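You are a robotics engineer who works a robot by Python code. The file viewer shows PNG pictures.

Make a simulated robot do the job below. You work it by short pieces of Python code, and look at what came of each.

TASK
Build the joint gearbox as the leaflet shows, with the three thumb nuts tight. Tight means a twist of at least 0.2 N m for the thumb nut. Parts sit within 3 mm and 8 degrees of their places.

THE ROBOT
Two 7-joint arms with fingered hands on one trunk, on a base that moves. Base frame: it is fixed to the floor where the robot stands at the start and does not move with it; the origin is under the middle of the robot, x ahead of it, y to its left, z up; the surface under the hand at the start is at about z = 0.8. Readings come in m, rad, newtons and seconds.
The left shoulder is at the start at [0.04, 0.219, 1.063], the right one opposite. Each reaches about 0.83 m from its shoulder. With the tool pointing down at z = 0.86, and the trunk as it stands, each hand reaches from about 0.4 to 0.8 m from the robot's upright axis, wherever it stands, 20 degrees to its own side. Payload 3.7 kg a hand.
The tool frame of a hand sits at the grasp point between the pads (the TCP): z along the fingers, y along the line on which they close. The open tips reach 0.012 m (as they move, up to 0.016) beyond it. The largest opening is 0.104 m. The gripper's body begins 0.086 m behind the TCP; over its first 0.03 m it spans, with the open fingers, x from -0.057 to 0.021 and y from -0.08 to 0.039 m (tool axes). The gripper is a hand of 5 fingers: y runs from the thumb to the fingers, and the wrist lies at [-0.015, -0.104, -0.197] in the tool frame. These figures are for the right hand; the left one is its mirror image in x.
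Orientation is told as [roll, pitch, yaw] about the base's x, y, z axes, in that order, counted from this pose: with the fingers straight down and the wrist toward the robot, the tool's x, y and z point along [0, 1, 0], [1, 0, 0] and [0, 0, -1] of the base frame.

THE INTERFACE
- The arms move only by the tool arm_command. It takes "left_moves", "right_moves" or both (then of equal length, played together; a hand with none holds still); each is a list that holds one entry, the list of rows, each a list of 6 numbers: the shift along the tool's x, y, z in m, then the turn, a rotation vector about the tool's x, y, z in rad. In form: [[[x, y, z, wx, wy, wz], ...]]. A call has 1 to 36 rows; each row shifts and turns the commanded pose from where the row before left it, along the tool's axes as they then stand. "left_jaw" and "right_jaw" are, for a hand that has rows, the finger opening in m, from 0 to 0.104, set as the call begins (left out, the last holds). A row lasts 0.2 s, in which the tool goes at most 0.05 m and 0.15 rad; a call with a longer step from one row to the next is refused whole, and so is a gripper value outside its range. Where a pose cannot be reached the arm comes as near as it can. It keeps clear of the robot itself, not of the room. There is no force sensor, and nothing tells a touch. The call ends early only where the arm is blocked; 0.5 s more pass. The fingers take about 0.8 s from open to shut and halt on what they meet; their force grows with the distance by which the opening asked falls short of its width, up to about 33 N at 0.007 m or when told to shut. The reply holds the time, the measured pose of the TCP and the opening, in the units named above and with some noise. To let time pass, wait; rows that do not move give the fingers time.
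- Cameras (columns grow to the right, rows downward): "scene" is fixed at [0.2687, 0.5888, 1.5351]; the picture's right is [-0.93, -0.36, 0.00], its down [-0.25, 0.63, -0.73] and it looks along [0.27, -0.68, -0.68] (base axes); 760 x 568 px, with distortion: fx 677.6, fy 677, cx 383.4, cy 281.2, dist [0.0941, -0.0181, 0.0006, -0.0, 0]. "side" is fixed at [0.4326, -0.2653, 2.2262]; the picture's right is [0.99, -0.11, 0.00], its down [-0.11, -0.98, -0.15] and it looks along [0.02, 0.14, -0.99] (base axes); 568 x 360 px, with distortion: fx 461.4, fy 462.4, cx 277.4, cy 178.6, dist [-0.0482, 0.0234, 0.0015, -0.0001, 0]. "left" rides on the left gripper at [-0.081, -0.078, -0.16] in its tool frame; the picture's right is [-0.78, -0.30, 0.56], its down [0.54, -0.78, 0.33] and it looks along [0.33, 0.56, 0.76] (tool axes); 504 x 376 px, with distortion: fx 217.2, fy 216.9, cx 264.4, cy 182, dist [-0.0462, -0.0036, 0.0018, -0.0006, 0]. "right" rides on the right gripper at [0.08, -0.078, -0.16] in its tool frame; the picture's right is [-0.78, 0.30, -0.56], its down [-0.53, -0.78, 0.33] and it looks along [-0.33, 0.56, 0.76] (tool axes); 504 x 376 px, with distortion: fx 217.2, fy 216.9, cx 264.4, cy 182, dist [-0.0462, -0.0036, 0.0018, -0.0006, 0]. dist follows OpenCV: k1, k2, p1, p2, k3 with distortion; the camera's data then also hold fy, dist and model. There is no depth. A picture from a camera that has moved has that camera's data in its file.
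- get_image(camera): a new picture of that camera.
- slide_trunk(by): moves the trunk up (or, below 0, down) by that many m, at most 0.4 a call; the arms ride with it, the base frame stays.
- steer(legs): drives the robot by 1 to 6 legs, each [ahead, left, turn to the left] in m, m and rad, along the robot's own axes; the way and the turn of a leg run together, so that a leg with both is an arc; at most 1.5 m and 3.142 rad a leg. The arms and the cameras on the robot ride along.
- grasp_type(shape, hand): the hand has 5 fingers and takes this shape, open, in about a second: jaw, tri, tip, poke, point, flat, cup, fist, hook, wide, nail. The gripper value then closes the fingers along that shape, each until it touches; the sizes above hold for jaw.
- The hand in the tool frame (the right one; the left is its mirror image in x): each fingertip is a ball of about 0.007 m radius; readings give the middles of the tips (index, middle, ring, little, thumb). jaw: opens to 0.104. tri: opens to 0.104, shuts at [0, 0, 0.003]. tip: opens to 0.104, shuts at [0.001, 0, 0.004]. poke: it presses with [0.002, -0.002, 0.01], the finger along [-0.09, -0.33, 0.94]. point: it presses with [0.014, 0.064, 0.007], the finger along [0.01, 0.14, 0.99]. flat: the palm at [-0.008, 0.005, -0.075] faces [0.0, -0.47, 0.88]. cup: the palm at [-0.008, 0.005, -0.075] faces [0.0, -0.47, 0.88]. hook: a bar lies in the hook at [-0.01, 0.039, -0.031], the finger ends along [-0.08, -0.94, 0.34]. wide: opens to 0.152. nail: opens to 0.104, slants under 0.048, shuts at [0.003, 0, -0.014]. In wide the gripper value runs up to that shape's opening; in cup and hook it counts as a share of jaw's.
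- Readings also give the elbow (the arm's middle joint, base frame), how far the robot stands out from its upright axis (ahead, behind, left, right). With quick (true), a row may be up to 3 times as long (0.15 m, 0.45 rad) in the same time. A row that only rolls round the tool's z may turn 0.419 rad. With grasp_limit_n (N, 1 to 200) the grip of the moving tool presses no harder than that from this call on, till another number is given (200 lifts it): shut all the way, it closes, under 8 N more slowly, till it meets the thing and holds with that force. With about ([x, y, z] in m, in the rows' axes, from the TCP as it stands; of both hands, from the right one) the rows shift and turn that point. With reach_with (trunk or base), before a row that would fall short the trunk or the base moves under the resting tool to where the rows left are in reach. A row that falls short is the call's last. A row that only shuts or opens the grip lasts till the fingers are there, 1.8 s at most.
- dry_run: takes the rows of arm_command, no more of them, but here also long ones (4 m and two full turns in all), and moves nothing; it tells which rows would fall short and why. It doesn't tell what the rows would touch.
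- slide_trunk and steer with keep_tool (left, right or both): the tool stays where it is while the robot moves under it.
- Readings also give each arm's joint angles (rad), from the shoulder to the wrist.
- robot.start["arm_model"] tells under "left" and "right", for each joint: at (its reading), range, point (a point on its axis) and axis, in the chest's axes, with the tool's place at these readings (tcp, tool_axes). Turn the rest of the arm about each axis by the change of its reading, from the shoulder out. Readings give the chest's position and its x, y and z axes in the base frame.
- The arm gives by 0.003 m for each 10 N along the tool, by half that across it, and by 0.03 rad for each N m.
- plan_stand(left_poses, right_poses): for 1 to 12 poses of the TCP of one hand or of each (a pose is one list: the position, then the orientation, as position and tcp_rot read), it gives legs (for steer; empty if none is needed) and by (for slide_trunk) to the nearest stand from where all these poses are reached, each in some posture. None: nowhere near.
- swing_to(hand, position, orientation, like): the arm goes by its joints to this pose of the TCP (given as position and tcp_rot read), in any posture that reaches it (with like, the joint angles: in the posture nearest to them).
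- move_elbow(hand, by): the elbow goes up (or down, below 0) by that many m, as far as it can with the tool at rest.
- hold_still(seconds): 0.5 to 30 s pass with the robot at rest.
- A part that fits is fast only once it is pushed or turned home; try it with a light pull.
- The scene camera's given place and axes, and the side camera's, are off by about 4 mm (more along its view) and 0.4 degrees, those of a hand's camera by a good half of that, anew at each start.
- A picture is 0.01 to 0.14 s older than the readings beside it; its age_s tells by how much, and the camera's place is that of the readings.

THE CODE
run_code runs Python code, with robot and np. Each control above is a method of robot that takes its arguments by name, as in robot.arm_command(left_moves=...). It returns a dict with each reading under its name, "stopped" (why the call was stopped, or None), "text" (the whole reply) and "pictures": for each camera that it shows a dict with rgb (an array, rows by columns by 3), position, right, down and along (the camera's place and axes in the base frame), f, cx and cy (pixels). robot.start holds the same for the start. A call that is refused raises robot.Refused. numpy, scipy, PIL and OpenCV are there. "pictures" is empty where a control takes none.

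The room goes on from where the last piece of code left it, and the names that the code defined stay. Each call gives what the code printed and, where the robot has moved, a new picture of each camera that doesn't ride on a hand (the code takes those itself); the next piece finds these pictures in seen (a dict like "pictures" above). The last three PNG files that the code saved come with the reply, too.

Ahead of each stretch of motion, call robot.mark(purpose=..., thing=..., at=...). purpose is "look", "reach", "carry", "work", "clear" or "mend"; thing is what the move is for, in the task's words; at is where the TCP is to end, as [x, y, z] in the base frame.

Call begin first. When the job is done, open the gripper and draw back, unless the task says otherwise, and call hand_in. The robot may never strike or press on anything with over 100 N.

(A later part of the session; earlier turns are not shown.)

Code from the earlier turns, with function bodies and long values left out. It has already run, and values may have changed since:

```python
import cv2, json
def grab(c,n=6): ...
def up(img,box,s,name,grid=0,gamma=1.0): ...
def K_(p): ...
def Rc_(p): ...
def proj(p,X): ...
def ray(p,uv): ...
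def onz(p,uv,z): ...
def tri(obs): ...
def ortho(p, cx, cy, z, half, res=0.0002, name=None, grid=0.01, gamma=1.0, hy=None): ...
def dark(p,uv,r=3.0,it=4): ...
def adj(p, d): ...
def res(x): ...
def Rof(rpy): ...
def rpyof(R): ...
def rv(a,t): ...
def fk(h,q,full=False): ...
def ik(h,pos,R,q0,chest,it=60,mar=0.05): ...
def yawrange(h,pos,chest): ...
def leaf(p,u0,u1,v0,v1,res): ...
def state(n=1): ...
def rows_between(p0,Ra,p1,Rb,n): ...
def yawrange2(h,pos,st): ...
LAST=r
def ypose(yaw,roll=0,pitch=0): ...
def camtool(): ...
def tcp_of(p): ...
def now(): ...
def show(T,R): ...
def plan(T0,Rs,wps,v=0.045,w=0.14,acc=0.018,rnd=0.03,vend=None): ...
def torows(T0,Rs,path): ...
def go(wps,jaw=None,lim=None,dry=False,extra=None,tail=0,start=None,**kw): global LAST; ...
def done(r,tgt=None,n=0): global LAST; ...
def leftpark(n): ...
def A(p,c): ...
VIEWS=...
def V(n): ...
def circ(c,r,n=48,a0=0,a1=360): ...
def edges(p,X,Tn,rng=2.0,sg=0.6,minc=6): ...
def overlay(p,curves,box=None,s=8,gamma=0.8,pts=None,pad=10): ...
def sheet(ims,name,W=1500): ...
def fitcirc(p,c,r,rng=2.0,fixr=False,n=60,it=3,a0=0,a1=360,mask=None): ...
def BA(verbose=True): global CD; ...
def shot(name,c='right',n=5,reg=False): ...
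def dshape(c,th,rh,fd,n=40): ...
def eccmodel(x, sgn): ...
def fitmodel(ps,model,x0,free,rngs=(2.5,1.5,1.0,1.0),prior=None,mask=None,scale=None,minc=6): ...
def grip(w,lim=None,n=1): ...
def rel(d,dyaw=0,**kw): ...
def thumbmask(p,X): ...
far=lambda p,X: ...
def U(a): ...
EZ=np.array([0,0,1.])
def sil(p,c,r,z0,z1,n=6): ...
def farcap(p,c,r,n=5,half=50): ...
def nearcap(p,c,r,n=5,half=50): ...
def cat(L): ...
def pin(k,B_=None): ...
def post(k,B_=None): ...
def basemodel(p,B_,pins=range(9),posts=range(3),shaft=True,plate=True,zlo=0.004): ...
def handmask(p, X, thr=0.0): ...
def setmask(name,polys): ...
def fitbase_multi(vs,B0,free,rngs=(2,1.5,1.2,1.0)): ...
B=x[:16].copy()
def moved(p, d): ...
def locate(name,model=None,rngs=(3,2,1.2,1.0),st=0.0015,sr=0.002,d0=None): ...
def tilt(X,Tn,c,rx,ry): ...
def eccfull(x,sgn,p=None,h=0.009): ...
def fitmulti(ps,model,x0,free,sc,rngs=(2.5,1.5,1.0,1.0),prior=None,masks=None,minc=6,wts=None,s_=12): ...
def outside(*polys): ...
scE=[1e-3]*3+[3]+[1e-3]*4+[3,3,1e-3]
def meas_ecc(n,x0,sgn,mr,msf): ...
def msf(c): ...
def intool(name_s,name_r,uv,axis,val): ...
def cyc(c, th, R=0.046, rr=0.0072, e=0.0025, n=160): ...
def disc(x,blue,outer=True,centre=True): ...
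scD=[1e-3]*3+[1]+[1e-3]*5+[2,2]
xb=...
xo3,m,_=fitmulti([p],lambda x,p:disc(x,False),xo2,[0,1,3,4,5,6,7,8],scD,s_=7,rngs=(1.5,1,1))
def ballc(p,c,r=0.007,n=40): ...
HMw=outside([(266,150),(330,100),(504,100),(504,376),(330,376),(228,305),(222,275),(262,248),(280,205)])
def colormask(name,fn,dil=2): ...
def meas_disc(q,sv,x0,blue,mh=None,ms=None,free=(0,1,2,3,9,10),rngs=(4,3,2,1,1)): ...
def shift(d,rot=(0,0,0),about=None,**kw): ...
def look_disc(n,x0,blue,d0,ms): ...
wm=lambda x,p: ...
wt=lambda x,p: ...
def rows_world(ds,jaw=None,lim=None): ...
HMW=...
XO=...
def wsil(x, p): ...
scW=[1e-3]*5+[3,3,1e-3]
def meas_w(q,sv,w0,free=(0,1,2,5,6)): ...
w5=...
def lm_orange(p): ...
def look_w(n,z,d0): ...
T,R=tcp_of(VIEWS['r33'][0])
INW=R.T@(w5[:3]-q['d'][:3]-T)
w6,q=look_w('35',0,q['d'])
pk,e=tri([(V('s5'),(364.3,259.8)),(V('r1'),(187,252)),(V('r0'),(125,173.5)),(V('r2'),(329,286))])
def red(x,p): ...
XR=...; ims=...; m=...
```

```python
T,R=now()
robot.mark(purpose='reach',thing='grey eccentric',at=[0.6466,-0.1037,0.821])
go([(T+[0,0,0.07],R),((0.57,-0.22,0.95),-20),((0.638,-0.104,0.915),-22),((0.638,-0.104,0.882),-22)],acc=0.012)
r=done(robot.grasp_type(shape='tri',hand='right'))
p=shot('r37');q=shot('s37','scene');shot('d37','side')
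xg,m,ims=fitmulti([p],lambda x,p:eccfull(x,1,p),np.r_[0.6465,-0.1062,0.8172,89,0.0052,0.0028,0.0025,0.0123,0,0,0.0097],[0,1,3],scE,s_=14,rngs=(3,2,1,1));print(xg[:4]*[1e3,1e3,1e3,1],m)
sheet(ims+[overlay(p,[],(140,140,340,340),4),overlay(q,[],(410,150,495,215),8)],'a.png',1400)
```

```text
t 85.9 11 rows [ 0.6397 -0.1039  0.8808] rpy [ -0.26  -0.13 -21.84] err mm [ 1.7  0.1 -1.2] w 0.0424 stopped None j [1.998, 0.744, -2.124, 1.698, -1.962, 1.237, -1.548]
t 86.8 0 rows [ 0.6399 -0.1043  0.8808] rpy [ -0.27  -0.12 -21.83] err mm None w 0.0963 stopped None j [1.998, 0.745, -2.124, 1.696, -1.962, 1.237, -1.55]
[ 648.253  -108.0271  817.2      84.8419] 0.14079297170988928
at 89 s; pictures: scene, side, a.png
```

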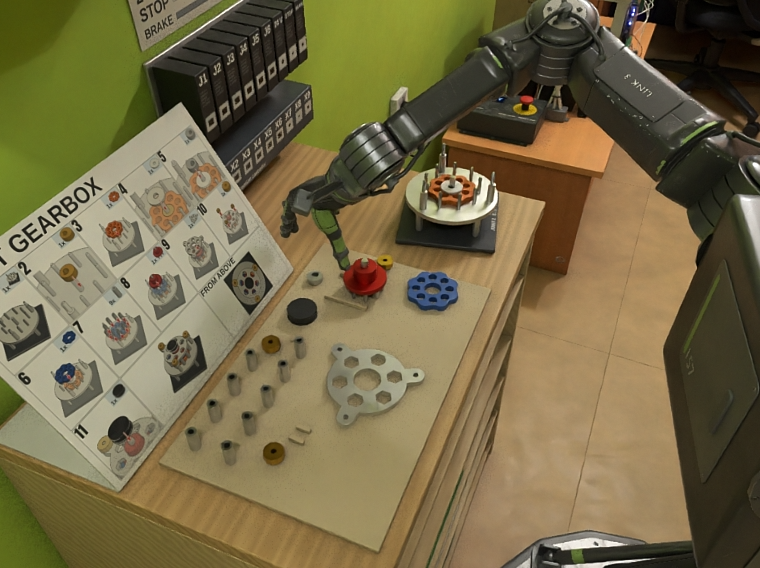

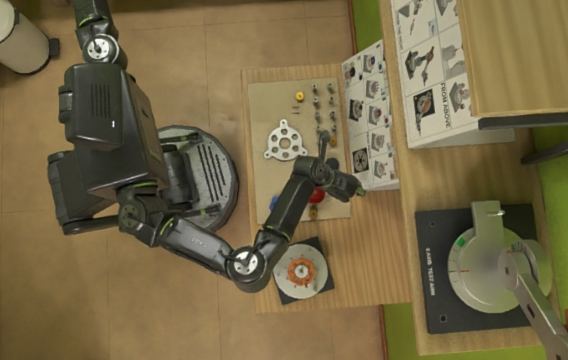

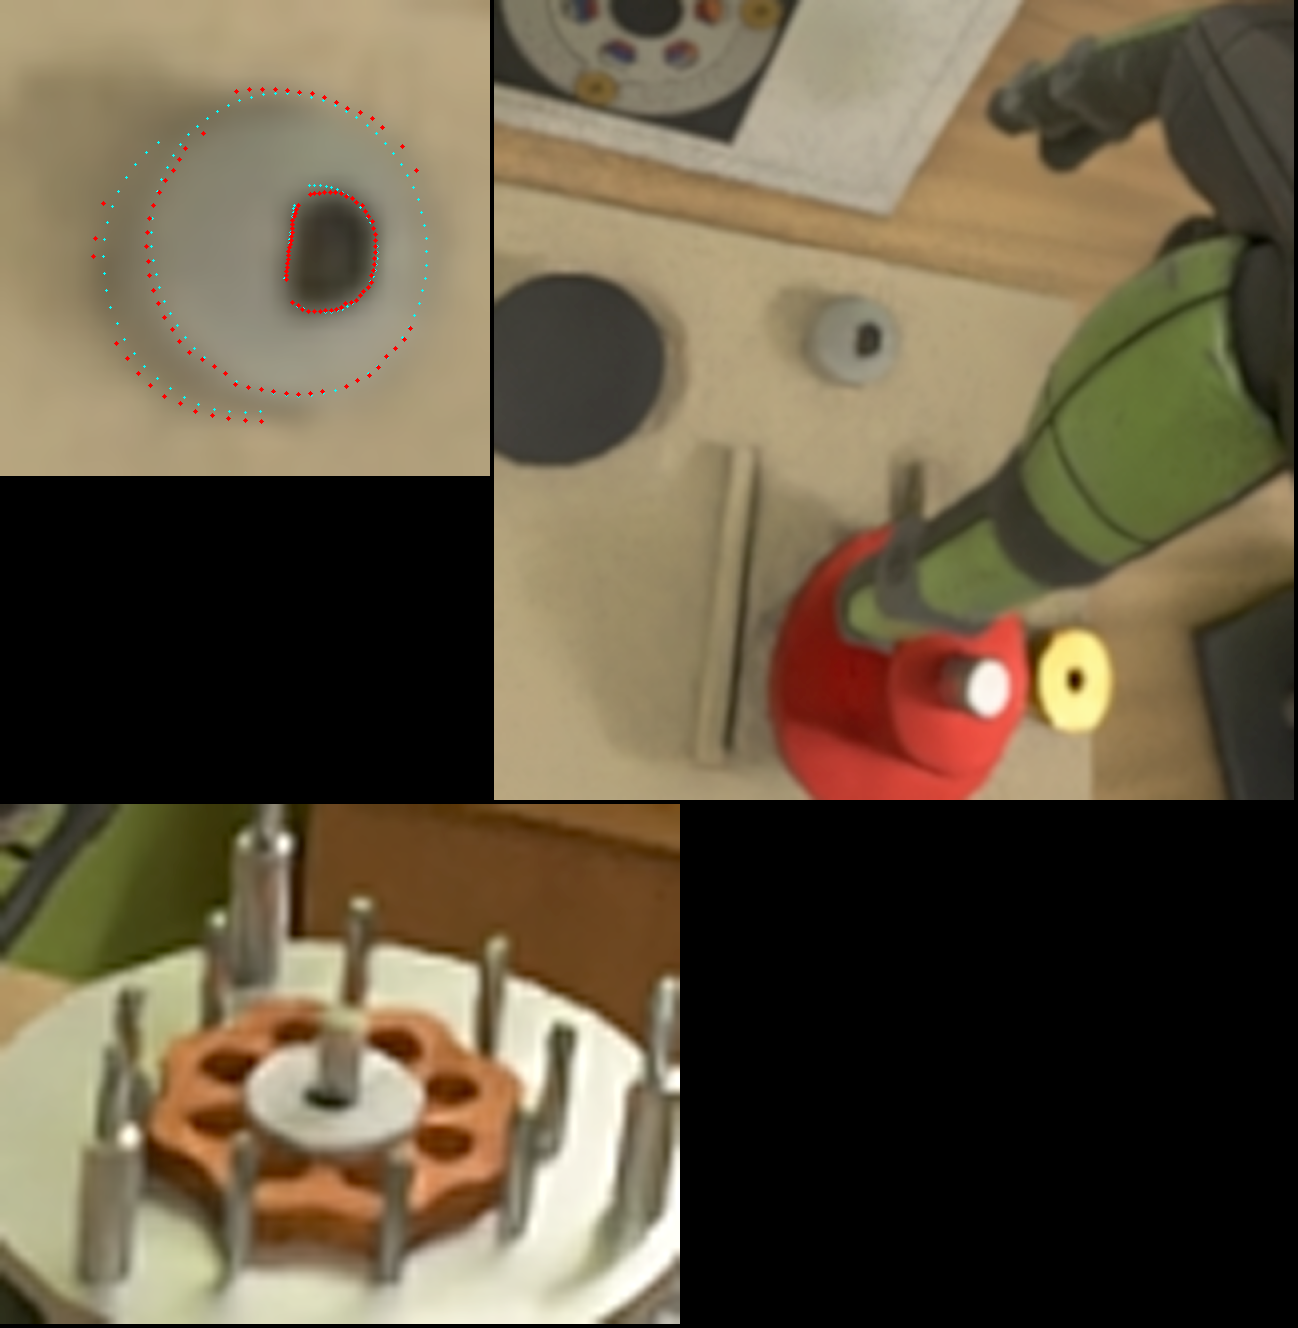

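```python
ws,m,ims=fitmulti([V('s37')],wsil,np.r_[B[:2],B[2]+0.0128,0.01835,0.0054,0,0,0.0025],[0,2],scW,rngs=(2,1.5,1,1),s_=14,masks=[outside([(448,170),(456,170),(456,189),(448,189)])]);print('washer',(ws[:3]-B[:3])*1e3,m)
cg=xg[:3]+0.0025*U(xg[3])
go([((cg[0],cg[1],0.858),-22),((cg[0],cg[1],0.8205),-22)],jaw=0.037,v=0.012,acc=0.005,vend=0.004,rnd=0.012)
tp=np.array(LAST['right_fingertips'])
p=shot('r38');T,R=now()
HMg=outside([(252,150),(330,100),(504,100),(504,376),(330,376),(236,266),(236,240),(262,236),(280,215),(266,208),(250,200)])
xg,m,ims2=fitmulti([p],lambda x,p:eccfull(x,1,p),xg,[0,1,3],scE,s_=14,rngs=(3,2,1,1),masks=[HMg]);print(xg[:4]*[1e3,1e3,1e3,1],m)
cg=xg[:3]+0.0025*U(xg[3]);print('centre in tool',R.T@(cg-T),tp[[0,1,4]])
sheet(ims+ims2+[overlay(p,[],(210,170,310,280),6)],'a.png',1700)
```

```text
washer [ 0.1954  0.     15.3857] 0.26096527945310943
t 92.9 7 rows [ 0.6454 -0.105   0.8223] rpy [ -0.03   0.29 -21.93] err mm [-3.1  0.5  1.8] w 0.034 stopped None j [1.873, 0.726, -2.15, 1.655, -2.059, 1.15, -1.482]
[ 647.072  -109.1068  817.2      97.4745] 0.20132154010923997
centre in tool [-0.001   0.0019  0.0051] [[ 0.0078  0.0247  0.0042]
 [-0.0094  0.0252  0.0039]
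 [-0.0005 -0.0259  0.0033]]
at 93 s; pictures: scene, side, a.png
```

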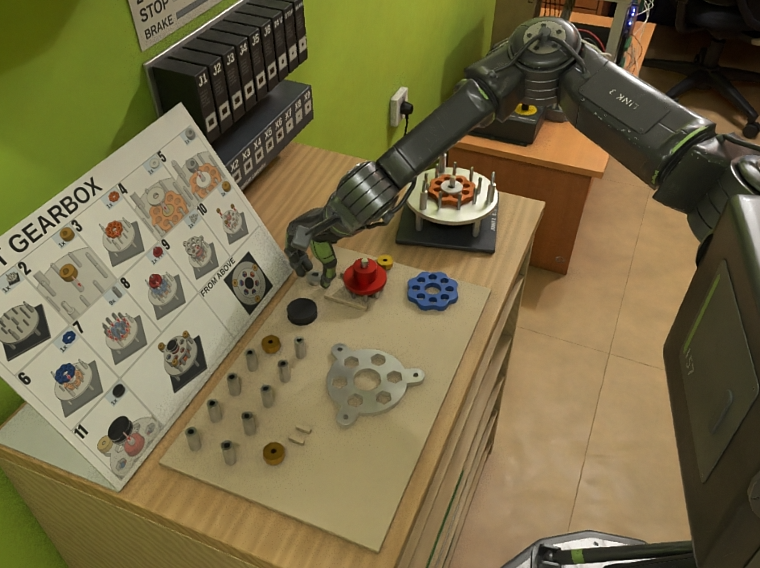

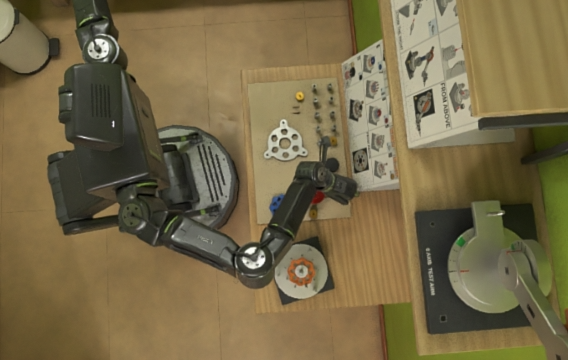

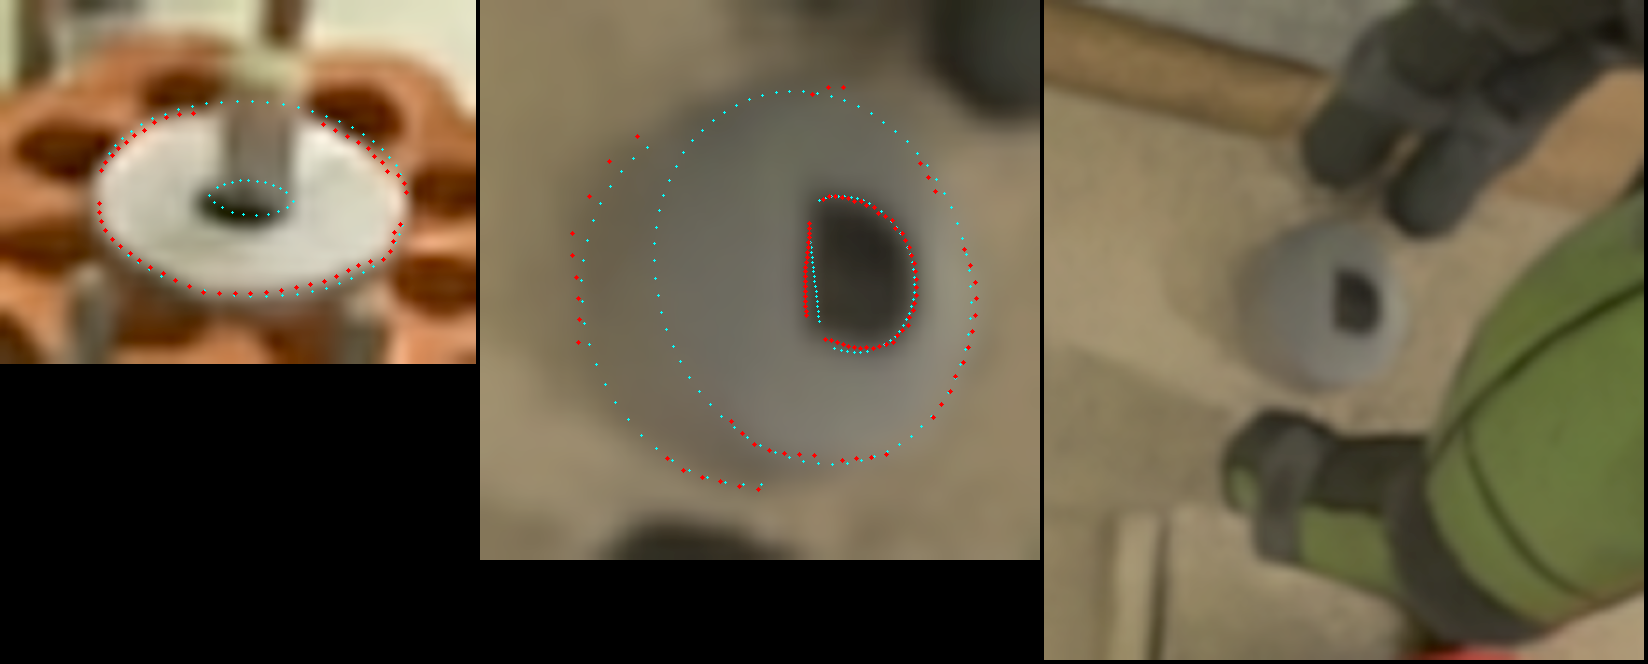

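```python
dm=lambda x,p:dshape(x[:3],x[3],x[4],x[5])
for v in ['r2','r3','r37','r38']:
    c0=onz(V(v),dark(V(v),proj(V(v),[0.6467,-0.1068,0.8172])[0],6),0.8172)
    xx,m,_=fitmulti([V(v)],dm,np.r_[c0+[0,0.001,0],89,0.0051,0.0028],[0,1,3,4,5],[1e-3]*3+[3,1e-3,1e-3],rngs=(1.5,1,1,1));print(v,xx*[1e3,1e3,1e3,1,1e3,1e3],m)
rows_world([[0.0003,-0.0005,-0.0014]])
grip(0,10);print(LAST['right_fingertips'])
p=shot('r39');T,R=now()
c0=onz(p,dark(p,(262,219),6),0.8172)
xh,m,ims=fitmulti([p],dm,np.r_[c0+[0,0.001,0],89,0.0051,0.0028],[0,1,3,4,5],[1e-3]*3+[3,1e-3,1e-3],rngs=(1.5,1,1,1),s_=20);print(xh*[1e3,1e3,1e3,1,1e3,1e3],m)
ING=R.T@(xh[:3]-T);print(ING)
sheet(ims+[overlay(p,[],(220,180,300,260),8)],'a.png',1700)
```

```text
r2 [ 646.4481 -106.1519  817.2      92.4648    5.1119    2.7849] 0.07498103831548175
r3 [ 644.43   -105.6789  817.2      92.601     5.1166    2.9069] 0.10564555700735598
r37 [ 648.1736 -108.1576  817.2      83.6965    5.0013    2.818 ] 0.0651539787700059
r38 [ 647.1122 -109.5721  817.2      84.5075    4.9987    3.8246] 0.05941903773643162
t 94.3 1 rows [ 0.6465 -0.1047  0.8196] rpy [  0.1    0.21 -21.88] err mm [ 0.8  0.8 -1.4] w 0.036 stopped None j [1.869, 0.728, -2.15, 1.653, -2.065, 1.148, -1.48]
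t 95.0 0 rows [ 0.6437 -0.1054  0.8198] rpy [  0.04   0.42 -21.86] err mm None w 0.0176 stopped None j [1.869, 0.728, -2.15, 1.653, -2.061, 1.147, -1.484]
[[0.0093, 0.0182, 0.0037], [-0.0087, 0.0165, 0.0038], [-0.025, -0.0072, -0.055], [-0.0361, -0.0086, -0.0623], [-0.0001, -0.0189, 0.0035]]
[ 644.7024 -107.715   817.2      92.5844    4.6906    2.7118] 0.07896634630936905
[-0.0018  0.0018  0.0025]
at 95 s; pictures: scene, side, a.png
```

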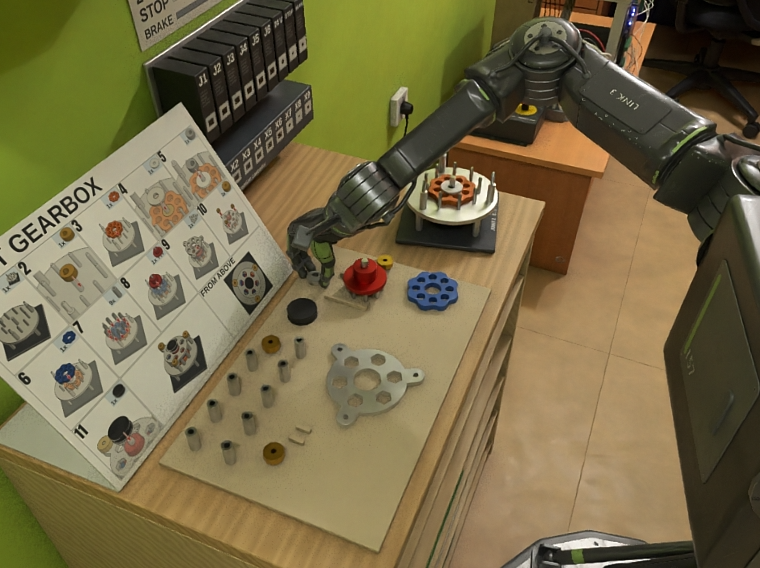

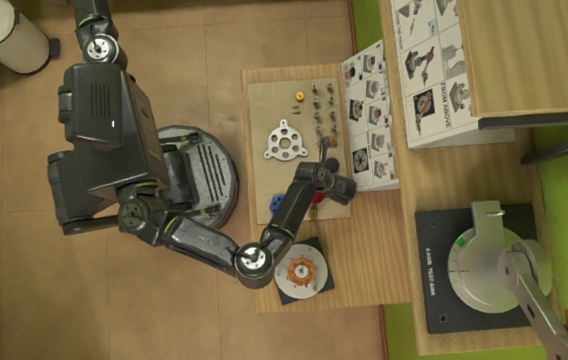

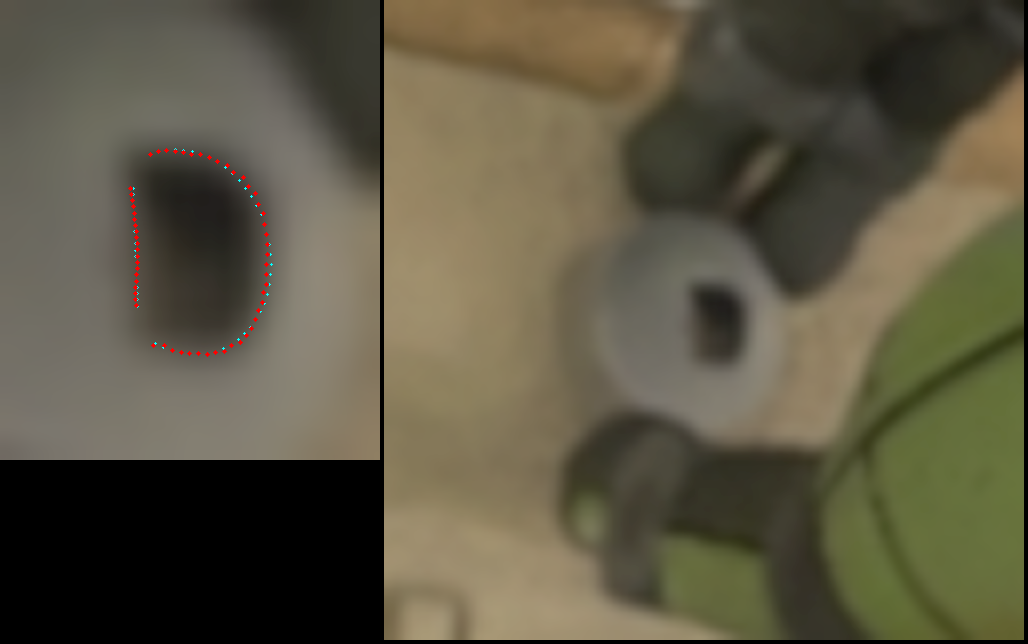

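```python
Rt=ypose(-10.3);tg=np.r_[B[:2],0.9075]-Rt@ING
robot.mark(purpose='carry',thing='grey eccentric',at=[float(v) for v in tg])
go([(T+[0,0,0.075],R),((0.57,-0.23,0.95),-15),((tg[0],tg[1],0.95),Rt),(tg,Rt)],v=0.04,acc=0.012,vend=0.006)
HME=[(241,212),(248,200),(258,175),(310,135),(504,135),(504,376),(330,376),(290,274),(262,258),(241,246)]
WM=None
def lm_or(p):
    X,Tn=lm_orange(p)
    uv=proj(p,X);c=proj(p,circ(B[:3]+EZ*0.013,0.021,24)[0]).astype(np.float32)
    ok=np.array([cv2.pointPolygonTest(c,(float(u),float(v)),False)<0 for u,v in uv]);return X[ok],Tn[ok]
mg=outside([(243,230),(256,229),(262,232),(262,250),(243,250)],[(248,190),(275,190),(275,219),(268,219),(262,208.5),(248,209)])
def look_g(n,d0=None,free=(0,1,2)):
    shot('r'+n,n=6);shot('s'+n,'scene',6);setmask('r'+n,[HME]);q=locate('r'+n,lm_or,st=0.002,sr=0.001,d0=d0);T,R=now()
    x0=np.r_[T+R@ING+q['d'][:3],90+np.degrees(rpyof(R))[2]+21.86,0.0051,0.0028,0.0025,0.0122,0,0,0.0097]
    c=proj(V('s'+n),x0[:3])[0];print('predicted off',np.round((x0[:3]-B[:3])*1e3,2))
    x,m,ims=fitmulti([q,V('s'+n)],lambda x,p:eccfull(x,1,p),x0,free,scE,masks=[mg,msf(c+[0,1.5])],s_=16,rngs=(2,1.2,1,1))
    print('off mm',np.round((x[:3]-B[:3])*1e3,2),'flat',round(x[3],1),'med',round(m,2),'in hand',np.round(R.T@(x[:3]-q['d'][:3]-T)*1e3,2))
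    xx,m,_=fitmulti([q],dm,np.r_[x[:4],0.0051,0.0028],[0,1,3],[1e-3]*3+[3,1e-3,1e-3],rngs=(1.5,1,1,1));print('hole only',np.round((xx[:3]-B[:3])*1e3,2),round(xx[3],1))
    sheet(ims+[overlay(V('s'+n),[],(425,145,485,205),10)],'a.png',1900);return x,q
x,q=look_g('40')
```

```text
t 98.1 13 rows [ 0.4942 -0.3365  0.9087] rpy [  0.2   -0.12 -10.95] err mm [-1.3 -1.5 -1.4] w 0.0157 stopped None j [2.384, 1.766, -2.119, 2.096, -1.991, 1.367, -2.424]
r40 shift mm [ 0.94  0.85 -0.53] turn deg [-0.01 -0.02 -0.  ] med 0.19 n 311
predicted off [-0.42 -0.64 48.49]
off mm [-0.03  0.1  48.99] flat 100.9 med 0.21 in hand [-0.96  2.    2.05]
hole only [ 0.39 -0.27 48.99] 95.4
at 98 s; pictures: scene, side, a.png
```

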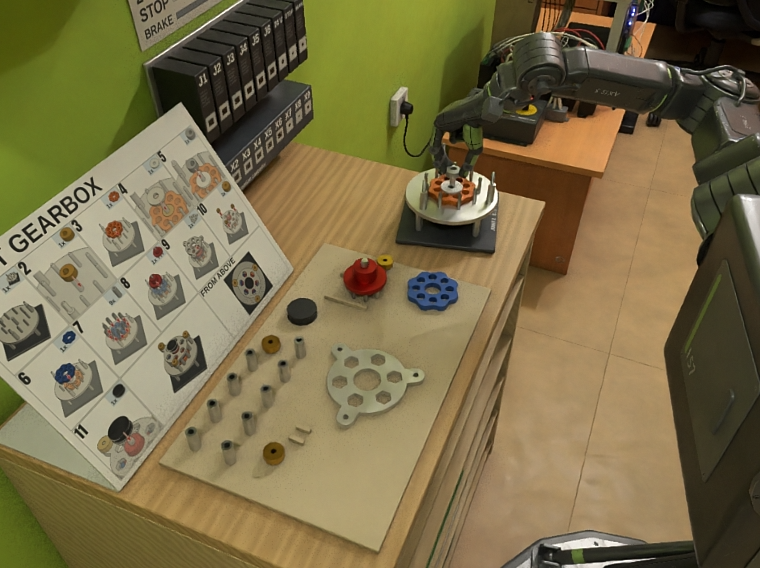

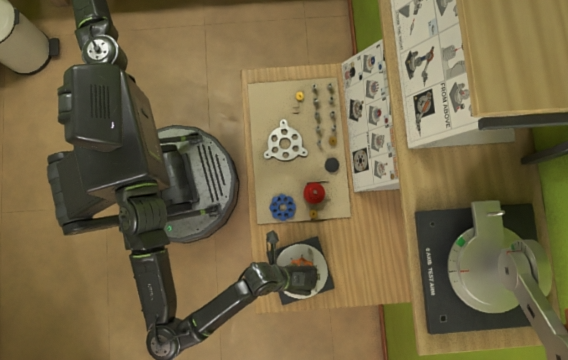

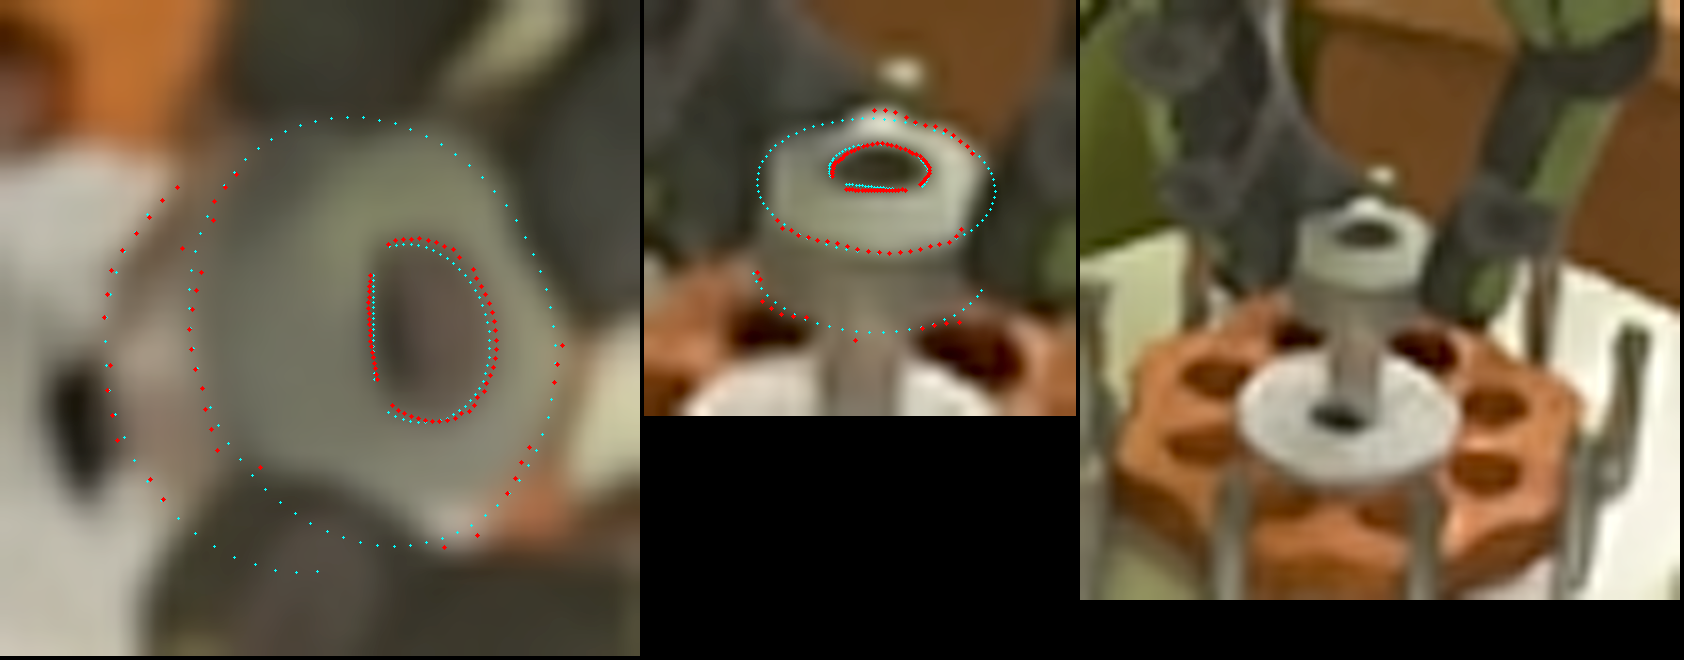

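```python
T,R=now();ING=R.T@(x[:3]-q['d'][:3]-T)
shift([-0.0001,0,-0.0098],(0,0,2),x[:3]-q['d'][:3],v=0.0025,acc=0.0025,tail=1)
print(LAST['right_fingertips'])
x,q=look_g('41',q['d'])
```

```text
t 100.0 5 rows [ 0.4944 -0.3343  0.8987] rpy [ 0.21 -0.23 -8.93] err mm [ 0.3  2.3 -0.2] w 0.016 stopped None j [2.363, 1.778, -2.129, 2.094, -1.995, 1.325, -2.459]
[[0.0083, 0.0162, 0.0033], [-0.0079, 0.0151, 0.0037], [-0.0253, -0.0043, -0.066], [-0.0365, -0.0051, -0.0711], [0.0003, -0.0167, 0.0021]]
r41 shift mm [ 1.12 -0.66 -0.31] turn deg [ 0.   -0.01  0.  ] med 0.18 n 314
predicted off [ 0.38  0.87 39.26]
off mm [ 0.05  0.17 39.11] flat 102.9 med 0.18 in hand [-1.71  1.78  2.21]
hole only [ 0.37 -0.4  39.11] 79.7
at 100 s; pictures: scene, side, a.png
```

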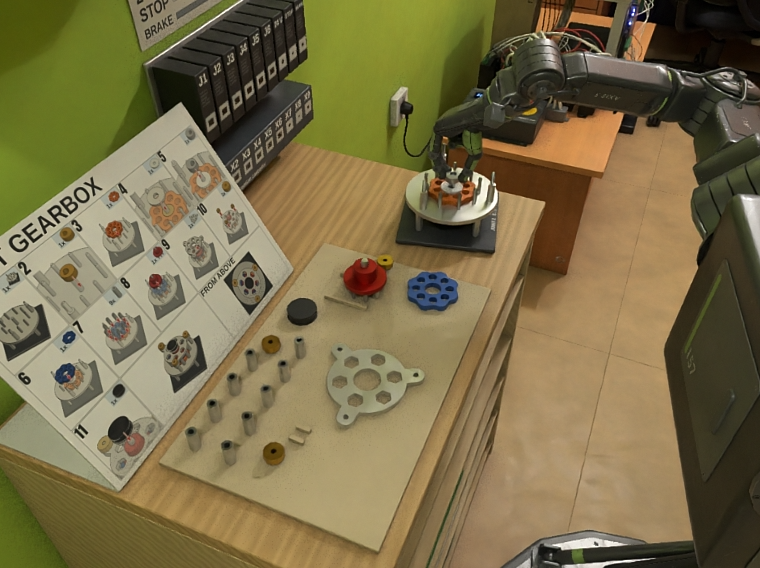

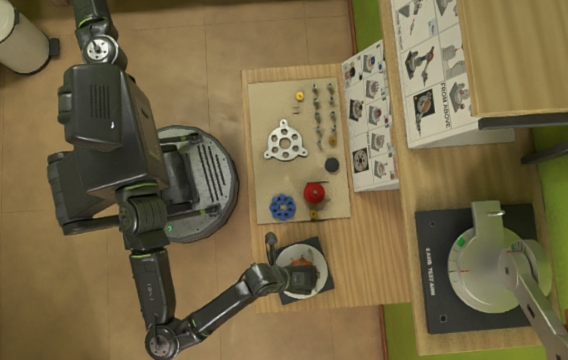

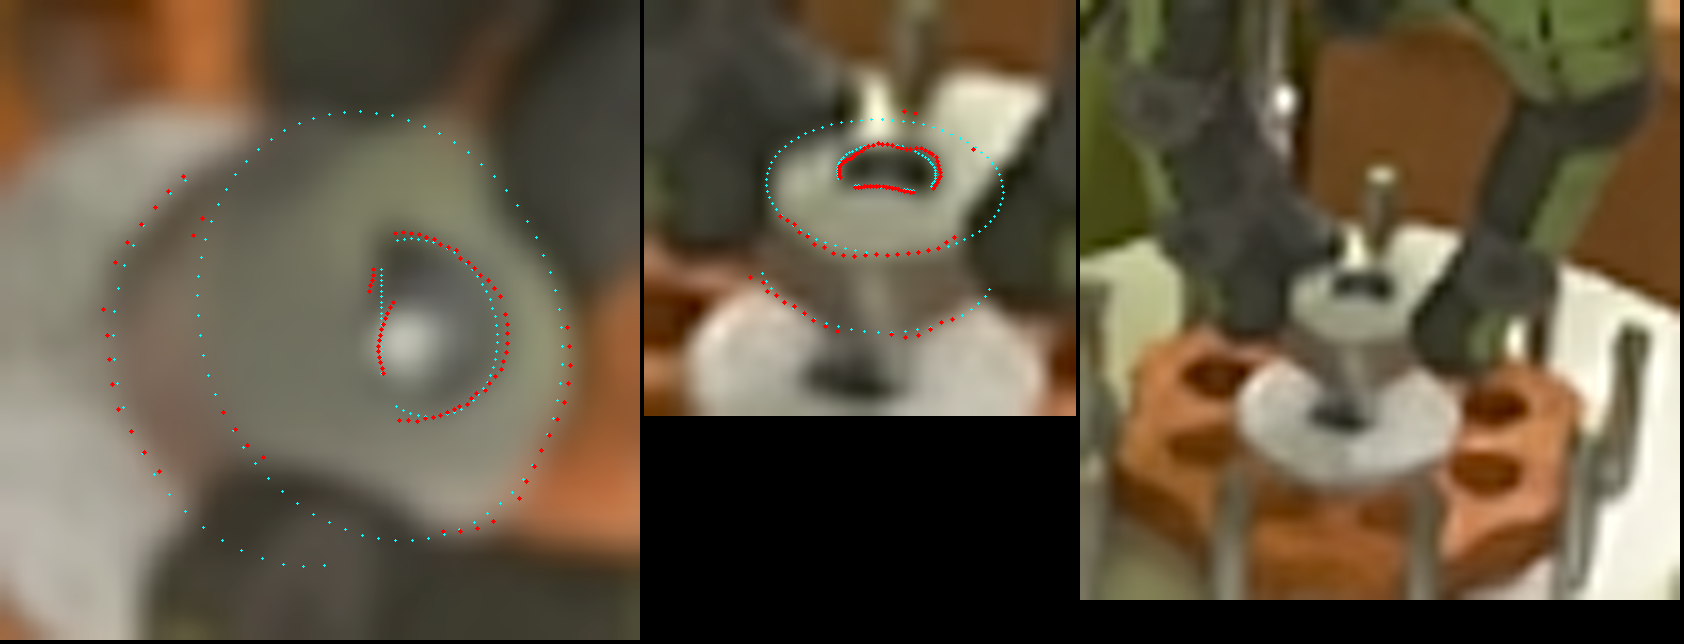

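```python
shift([0,-0.0003,-0.018],(0,0,0),v=0.005,acc=0.003,vend=0.002)
print(LAST['right_fingertips'])
shot('r42');shot('s42','scene');setmask('r42',[HME]);q=locate('r42',lm_or,st=0.002,sr=0.001,d0=q['d']);T,R=now();print('top by hand',(T+R@ING+q['d'][:3]-B[:3])*1e3)
robot.mark(purpose='clear',thing='grey eccentric',at=[0.495,-0.335,0.95])
grip(0.031)
shot('r43');shot('s43','scene');setmask('r43',[HME]);q=locate('r43',lm_or,st=0.002,sr=0.001,d0=q['d'])
gm_=lambda x,p:cat([circ(x[:3],0.0122,50),nearcap(p,x[:3]-EZ*0.0097,0.0122,20,70)])
CG=B[:3]-0.0025*U(B[3])
xx,m,ims=fitmulti([q,V('s43')],gm_,CG+EZ*0.023,[0,1,2],[1e-3]*3,rngs=(2,1.2,1,1),s_=14);print((xx-CG)*1e3,m)
sheet(ims+[overlay(V('s43'),[],(425,155,485,215),10)],'a.png',1900)
```

```text
t 101.1 5 rows [ 0.4954 -0.3358  0.8829] rpy [ 0.22 -0.35 -8.94] err mm [ 1.  -1.2  2.2] w 0.0162 stopped None j [2.33, 1.787, -2.155, 2.094, -2.026, 1.272, -2.445]
[[0.0083, 0.0154, 0.004], [-0.0079, 0.0151, 0.0037], [-0.0253, -0.0043, -0.066], [-0.0365, -0.0051, -0.0711], [-0.001, -0.0162, 0.003]]
r42 shift mm [ 0.99  0.9  -0.22] turn deg [ 0.    0.   -0.02] med 0.22 n 265
top by hand [ 1.2664  0.9148 23.5856]
t 102.4 0 rows [ 0.4968 -0.334   0.8802] rpy [ 0.22 -0.14 -8.88] err mm None w 0.0322 stopped None j [2.328, 1.785, -2.157, 2.094, -2.026, 1.269, -2.443]
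r43 shift mm [-0.03 -0.44  0.48] turn deg [ 0.   -0.01 -0.03] med 0.23 n 260
[ 0.0012  0.4661 24.144 ] 0.2130646710822999
at 102 s; pictures: scene, side, a.png
```

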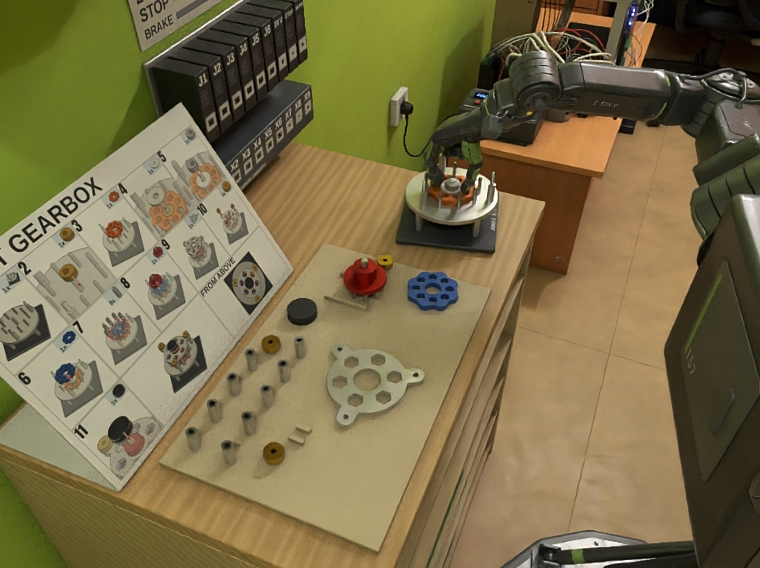

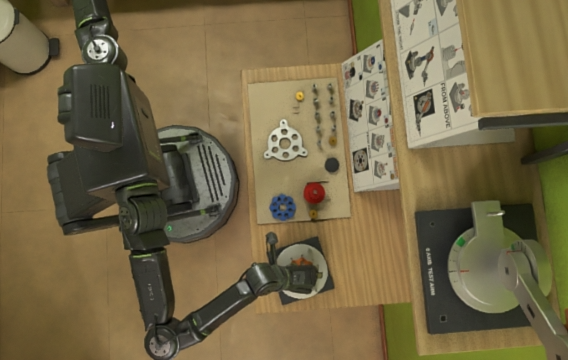

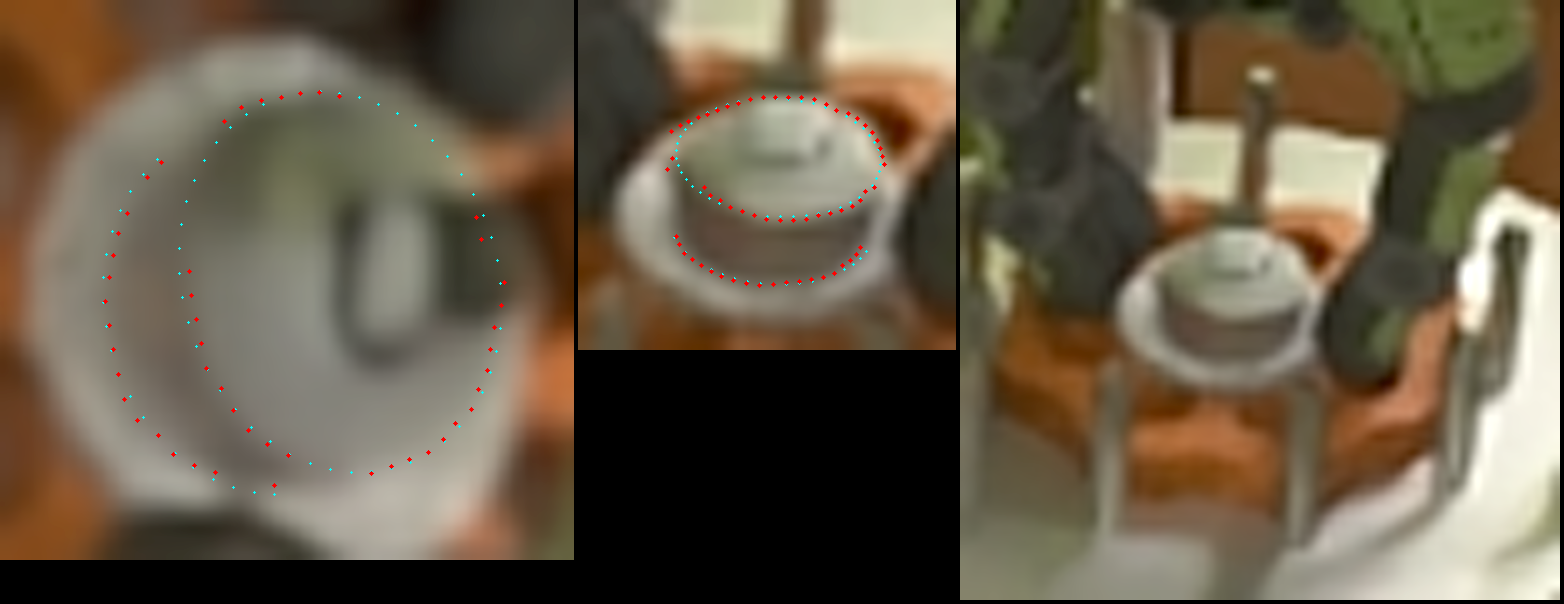

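```python
GIb=np.array([0.0426,-0.0004,0]);GTb=0.048*U(200.5);GMb=(GIb+GTb)/2;GAb=np.degrees(np.arctan2(*(GIb-GTb)[[1,0]]))
psi=xb[3]-90;gm=xb[:3]+rv([0,0,1],np.radians(psi))@GMb;gy=psi+GAb;print(gm,gy)
T,R=now()
robot.mark(purpose='reach',thing='blue disc',at=[float(gm[0]),float(gm[1]),0.819])
go([(T+[0,0,0.07],R),((0.47,-0.22,0.95),-40),((gm[0],gm[1],0.895),gy),((gm[0],gm[1],0.855),gy)],acc=0.012)
r=done(robot.grasp_type(shape='tip',hand='right'))
p=shot('r44');q=shot('s44','scene')
xb[4:9]=xo3[4:9]
xb2,m,ims=fitmulti([p],lambda x,p:disc(x,True),np.r_[xb[:2],0.8165,xb[3:]],[0,1,3],scD,s_=7,rngs=(4,3,2,1,1),masks=[HMw]);print(xb2[:4]*[1e3,1e3,1e3,1],m)
sheet(ims+[overlay(p,[],(140,140,340,340),4),overlay(q,[],(410,150,495,215),8)],'a.png',1500)
```

```text
[ 0.4566 -0.1442  0.817 ] -61.088432060266655
t 105.3 12 rows [ 0.4548 -0.1432  0.8563] rpy [  0.04  -0.11 -60.93] err mm [-1.8  1.   1.3] w 0.0318 stopped None j [1.983, 0.864, -2.087, 2.262, -1.838, 1.801, -0.574]
t 106.2 0 rows [ 0.456  -0.1425  0.8552] rpy [  0.05  -0.06 -60.92] err mm None w 0.0977 stopped None j [1.983, 0.862, -2.087, 2.26, -1.838, 1.801, -0.574]
[ 465.4365 -142.5427  816.5      18.2682] 0.16669219342899896
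at 106 s; pictures: scene, side, a.png
```

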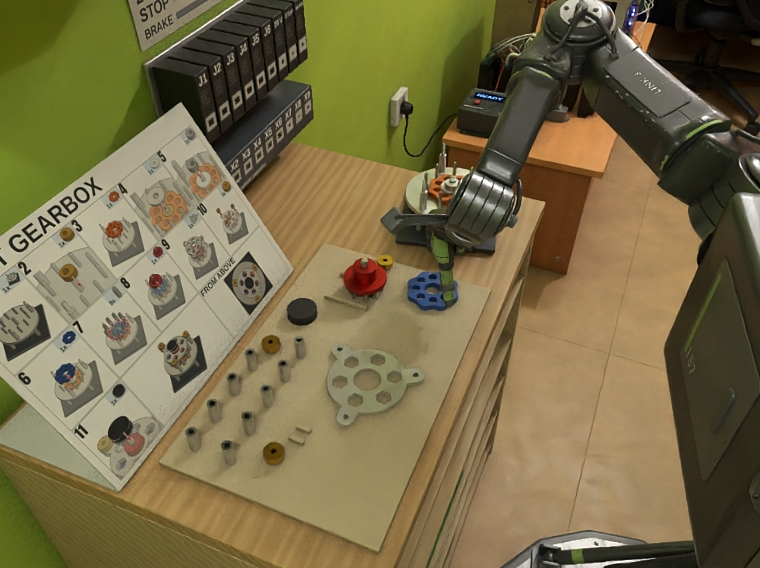

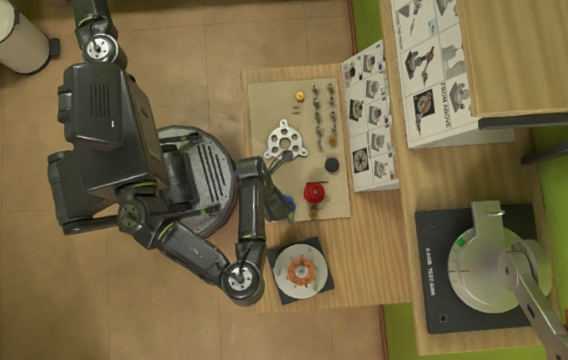

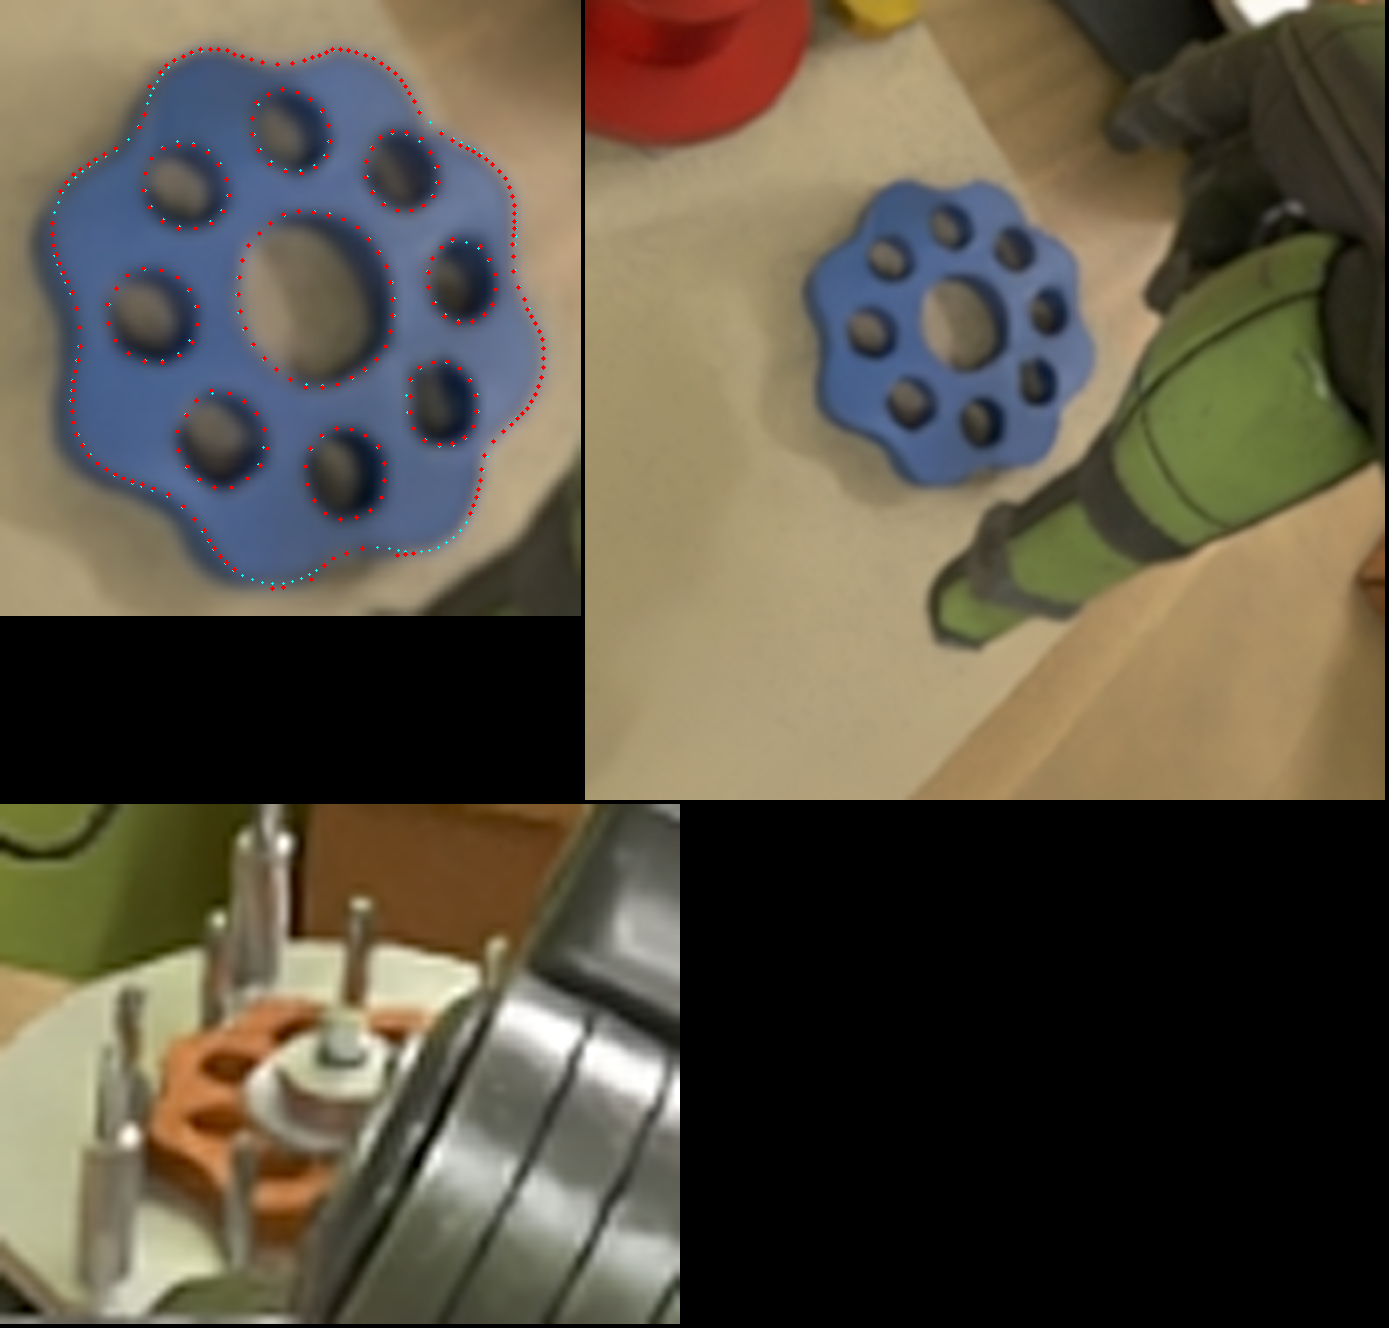

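```python
x=xb2;psi=x[3]-90;gm=x[:3]+rv([0,0,1],np.radians(psi))@GMb;gy=psi+GAb;gm=gm+0.001*U(gy)
go([((gm[0],gm[1],0.84),gy),((gm[0],gm[1],0.8188),gy)],jaw=0.087,v=0.009,acc=0.005,vend=0.003,rnd=0.006)
tp=np.array(LAST['right_fingertips'])
p=shot('r45')
x,m,ims=fitmulti([p],lambda x,p:disc(x,True),x,[0,1,3],scD,s_=7,rngs=(4,2,1,1),masks=[HMw]);print(x[:4]*[1e3,1e3,1e3,1],m)
T,R=now();Rz=rv([0,0,1],np.radians(x[3]-90))
print('tips in the disc frame',Rz.T@(T+R@tp[0]-x[:3]),Rz.T@(T+R@tp[4]-x[:3]),'want',GIb,GTb,'mid err',Rz.T@(T+R@(tp[0]+tp[4])/2-x[:3])-GMb)
sheet([overlay(p,[disc(x,True)[0],ballc(p,T+R@tp[0],0.0062),ballc(p,T+R@tp[4],0.0078)],s=6)],'a.png',1600)
```

```text
t 108.1 6 rows [ 0.4571 -0.148   0.8197] rpy [ -0.02  -0.01 -60.95] err mm [-0.3 -3.   0.9] w 0.0843 stopped None j [1.895, 0.859, -2.131, 2.248, -1.936, 1.752, -0.538]
[ 466.6227 -142.0273  816.5      16.9163] 0.2707808834070795
tips in the disc frame [ 0.0459 -0.0029 -0.0021] [-0.041  -0.0203 -0.001 ] want [ 0.0426 -0.0004  0.    ] [-0.045  -0.0168  0.    ] mid err [ 0.0036 -0.003  -0.0015]
at 108 s; pictures: scene, side, a.png
```

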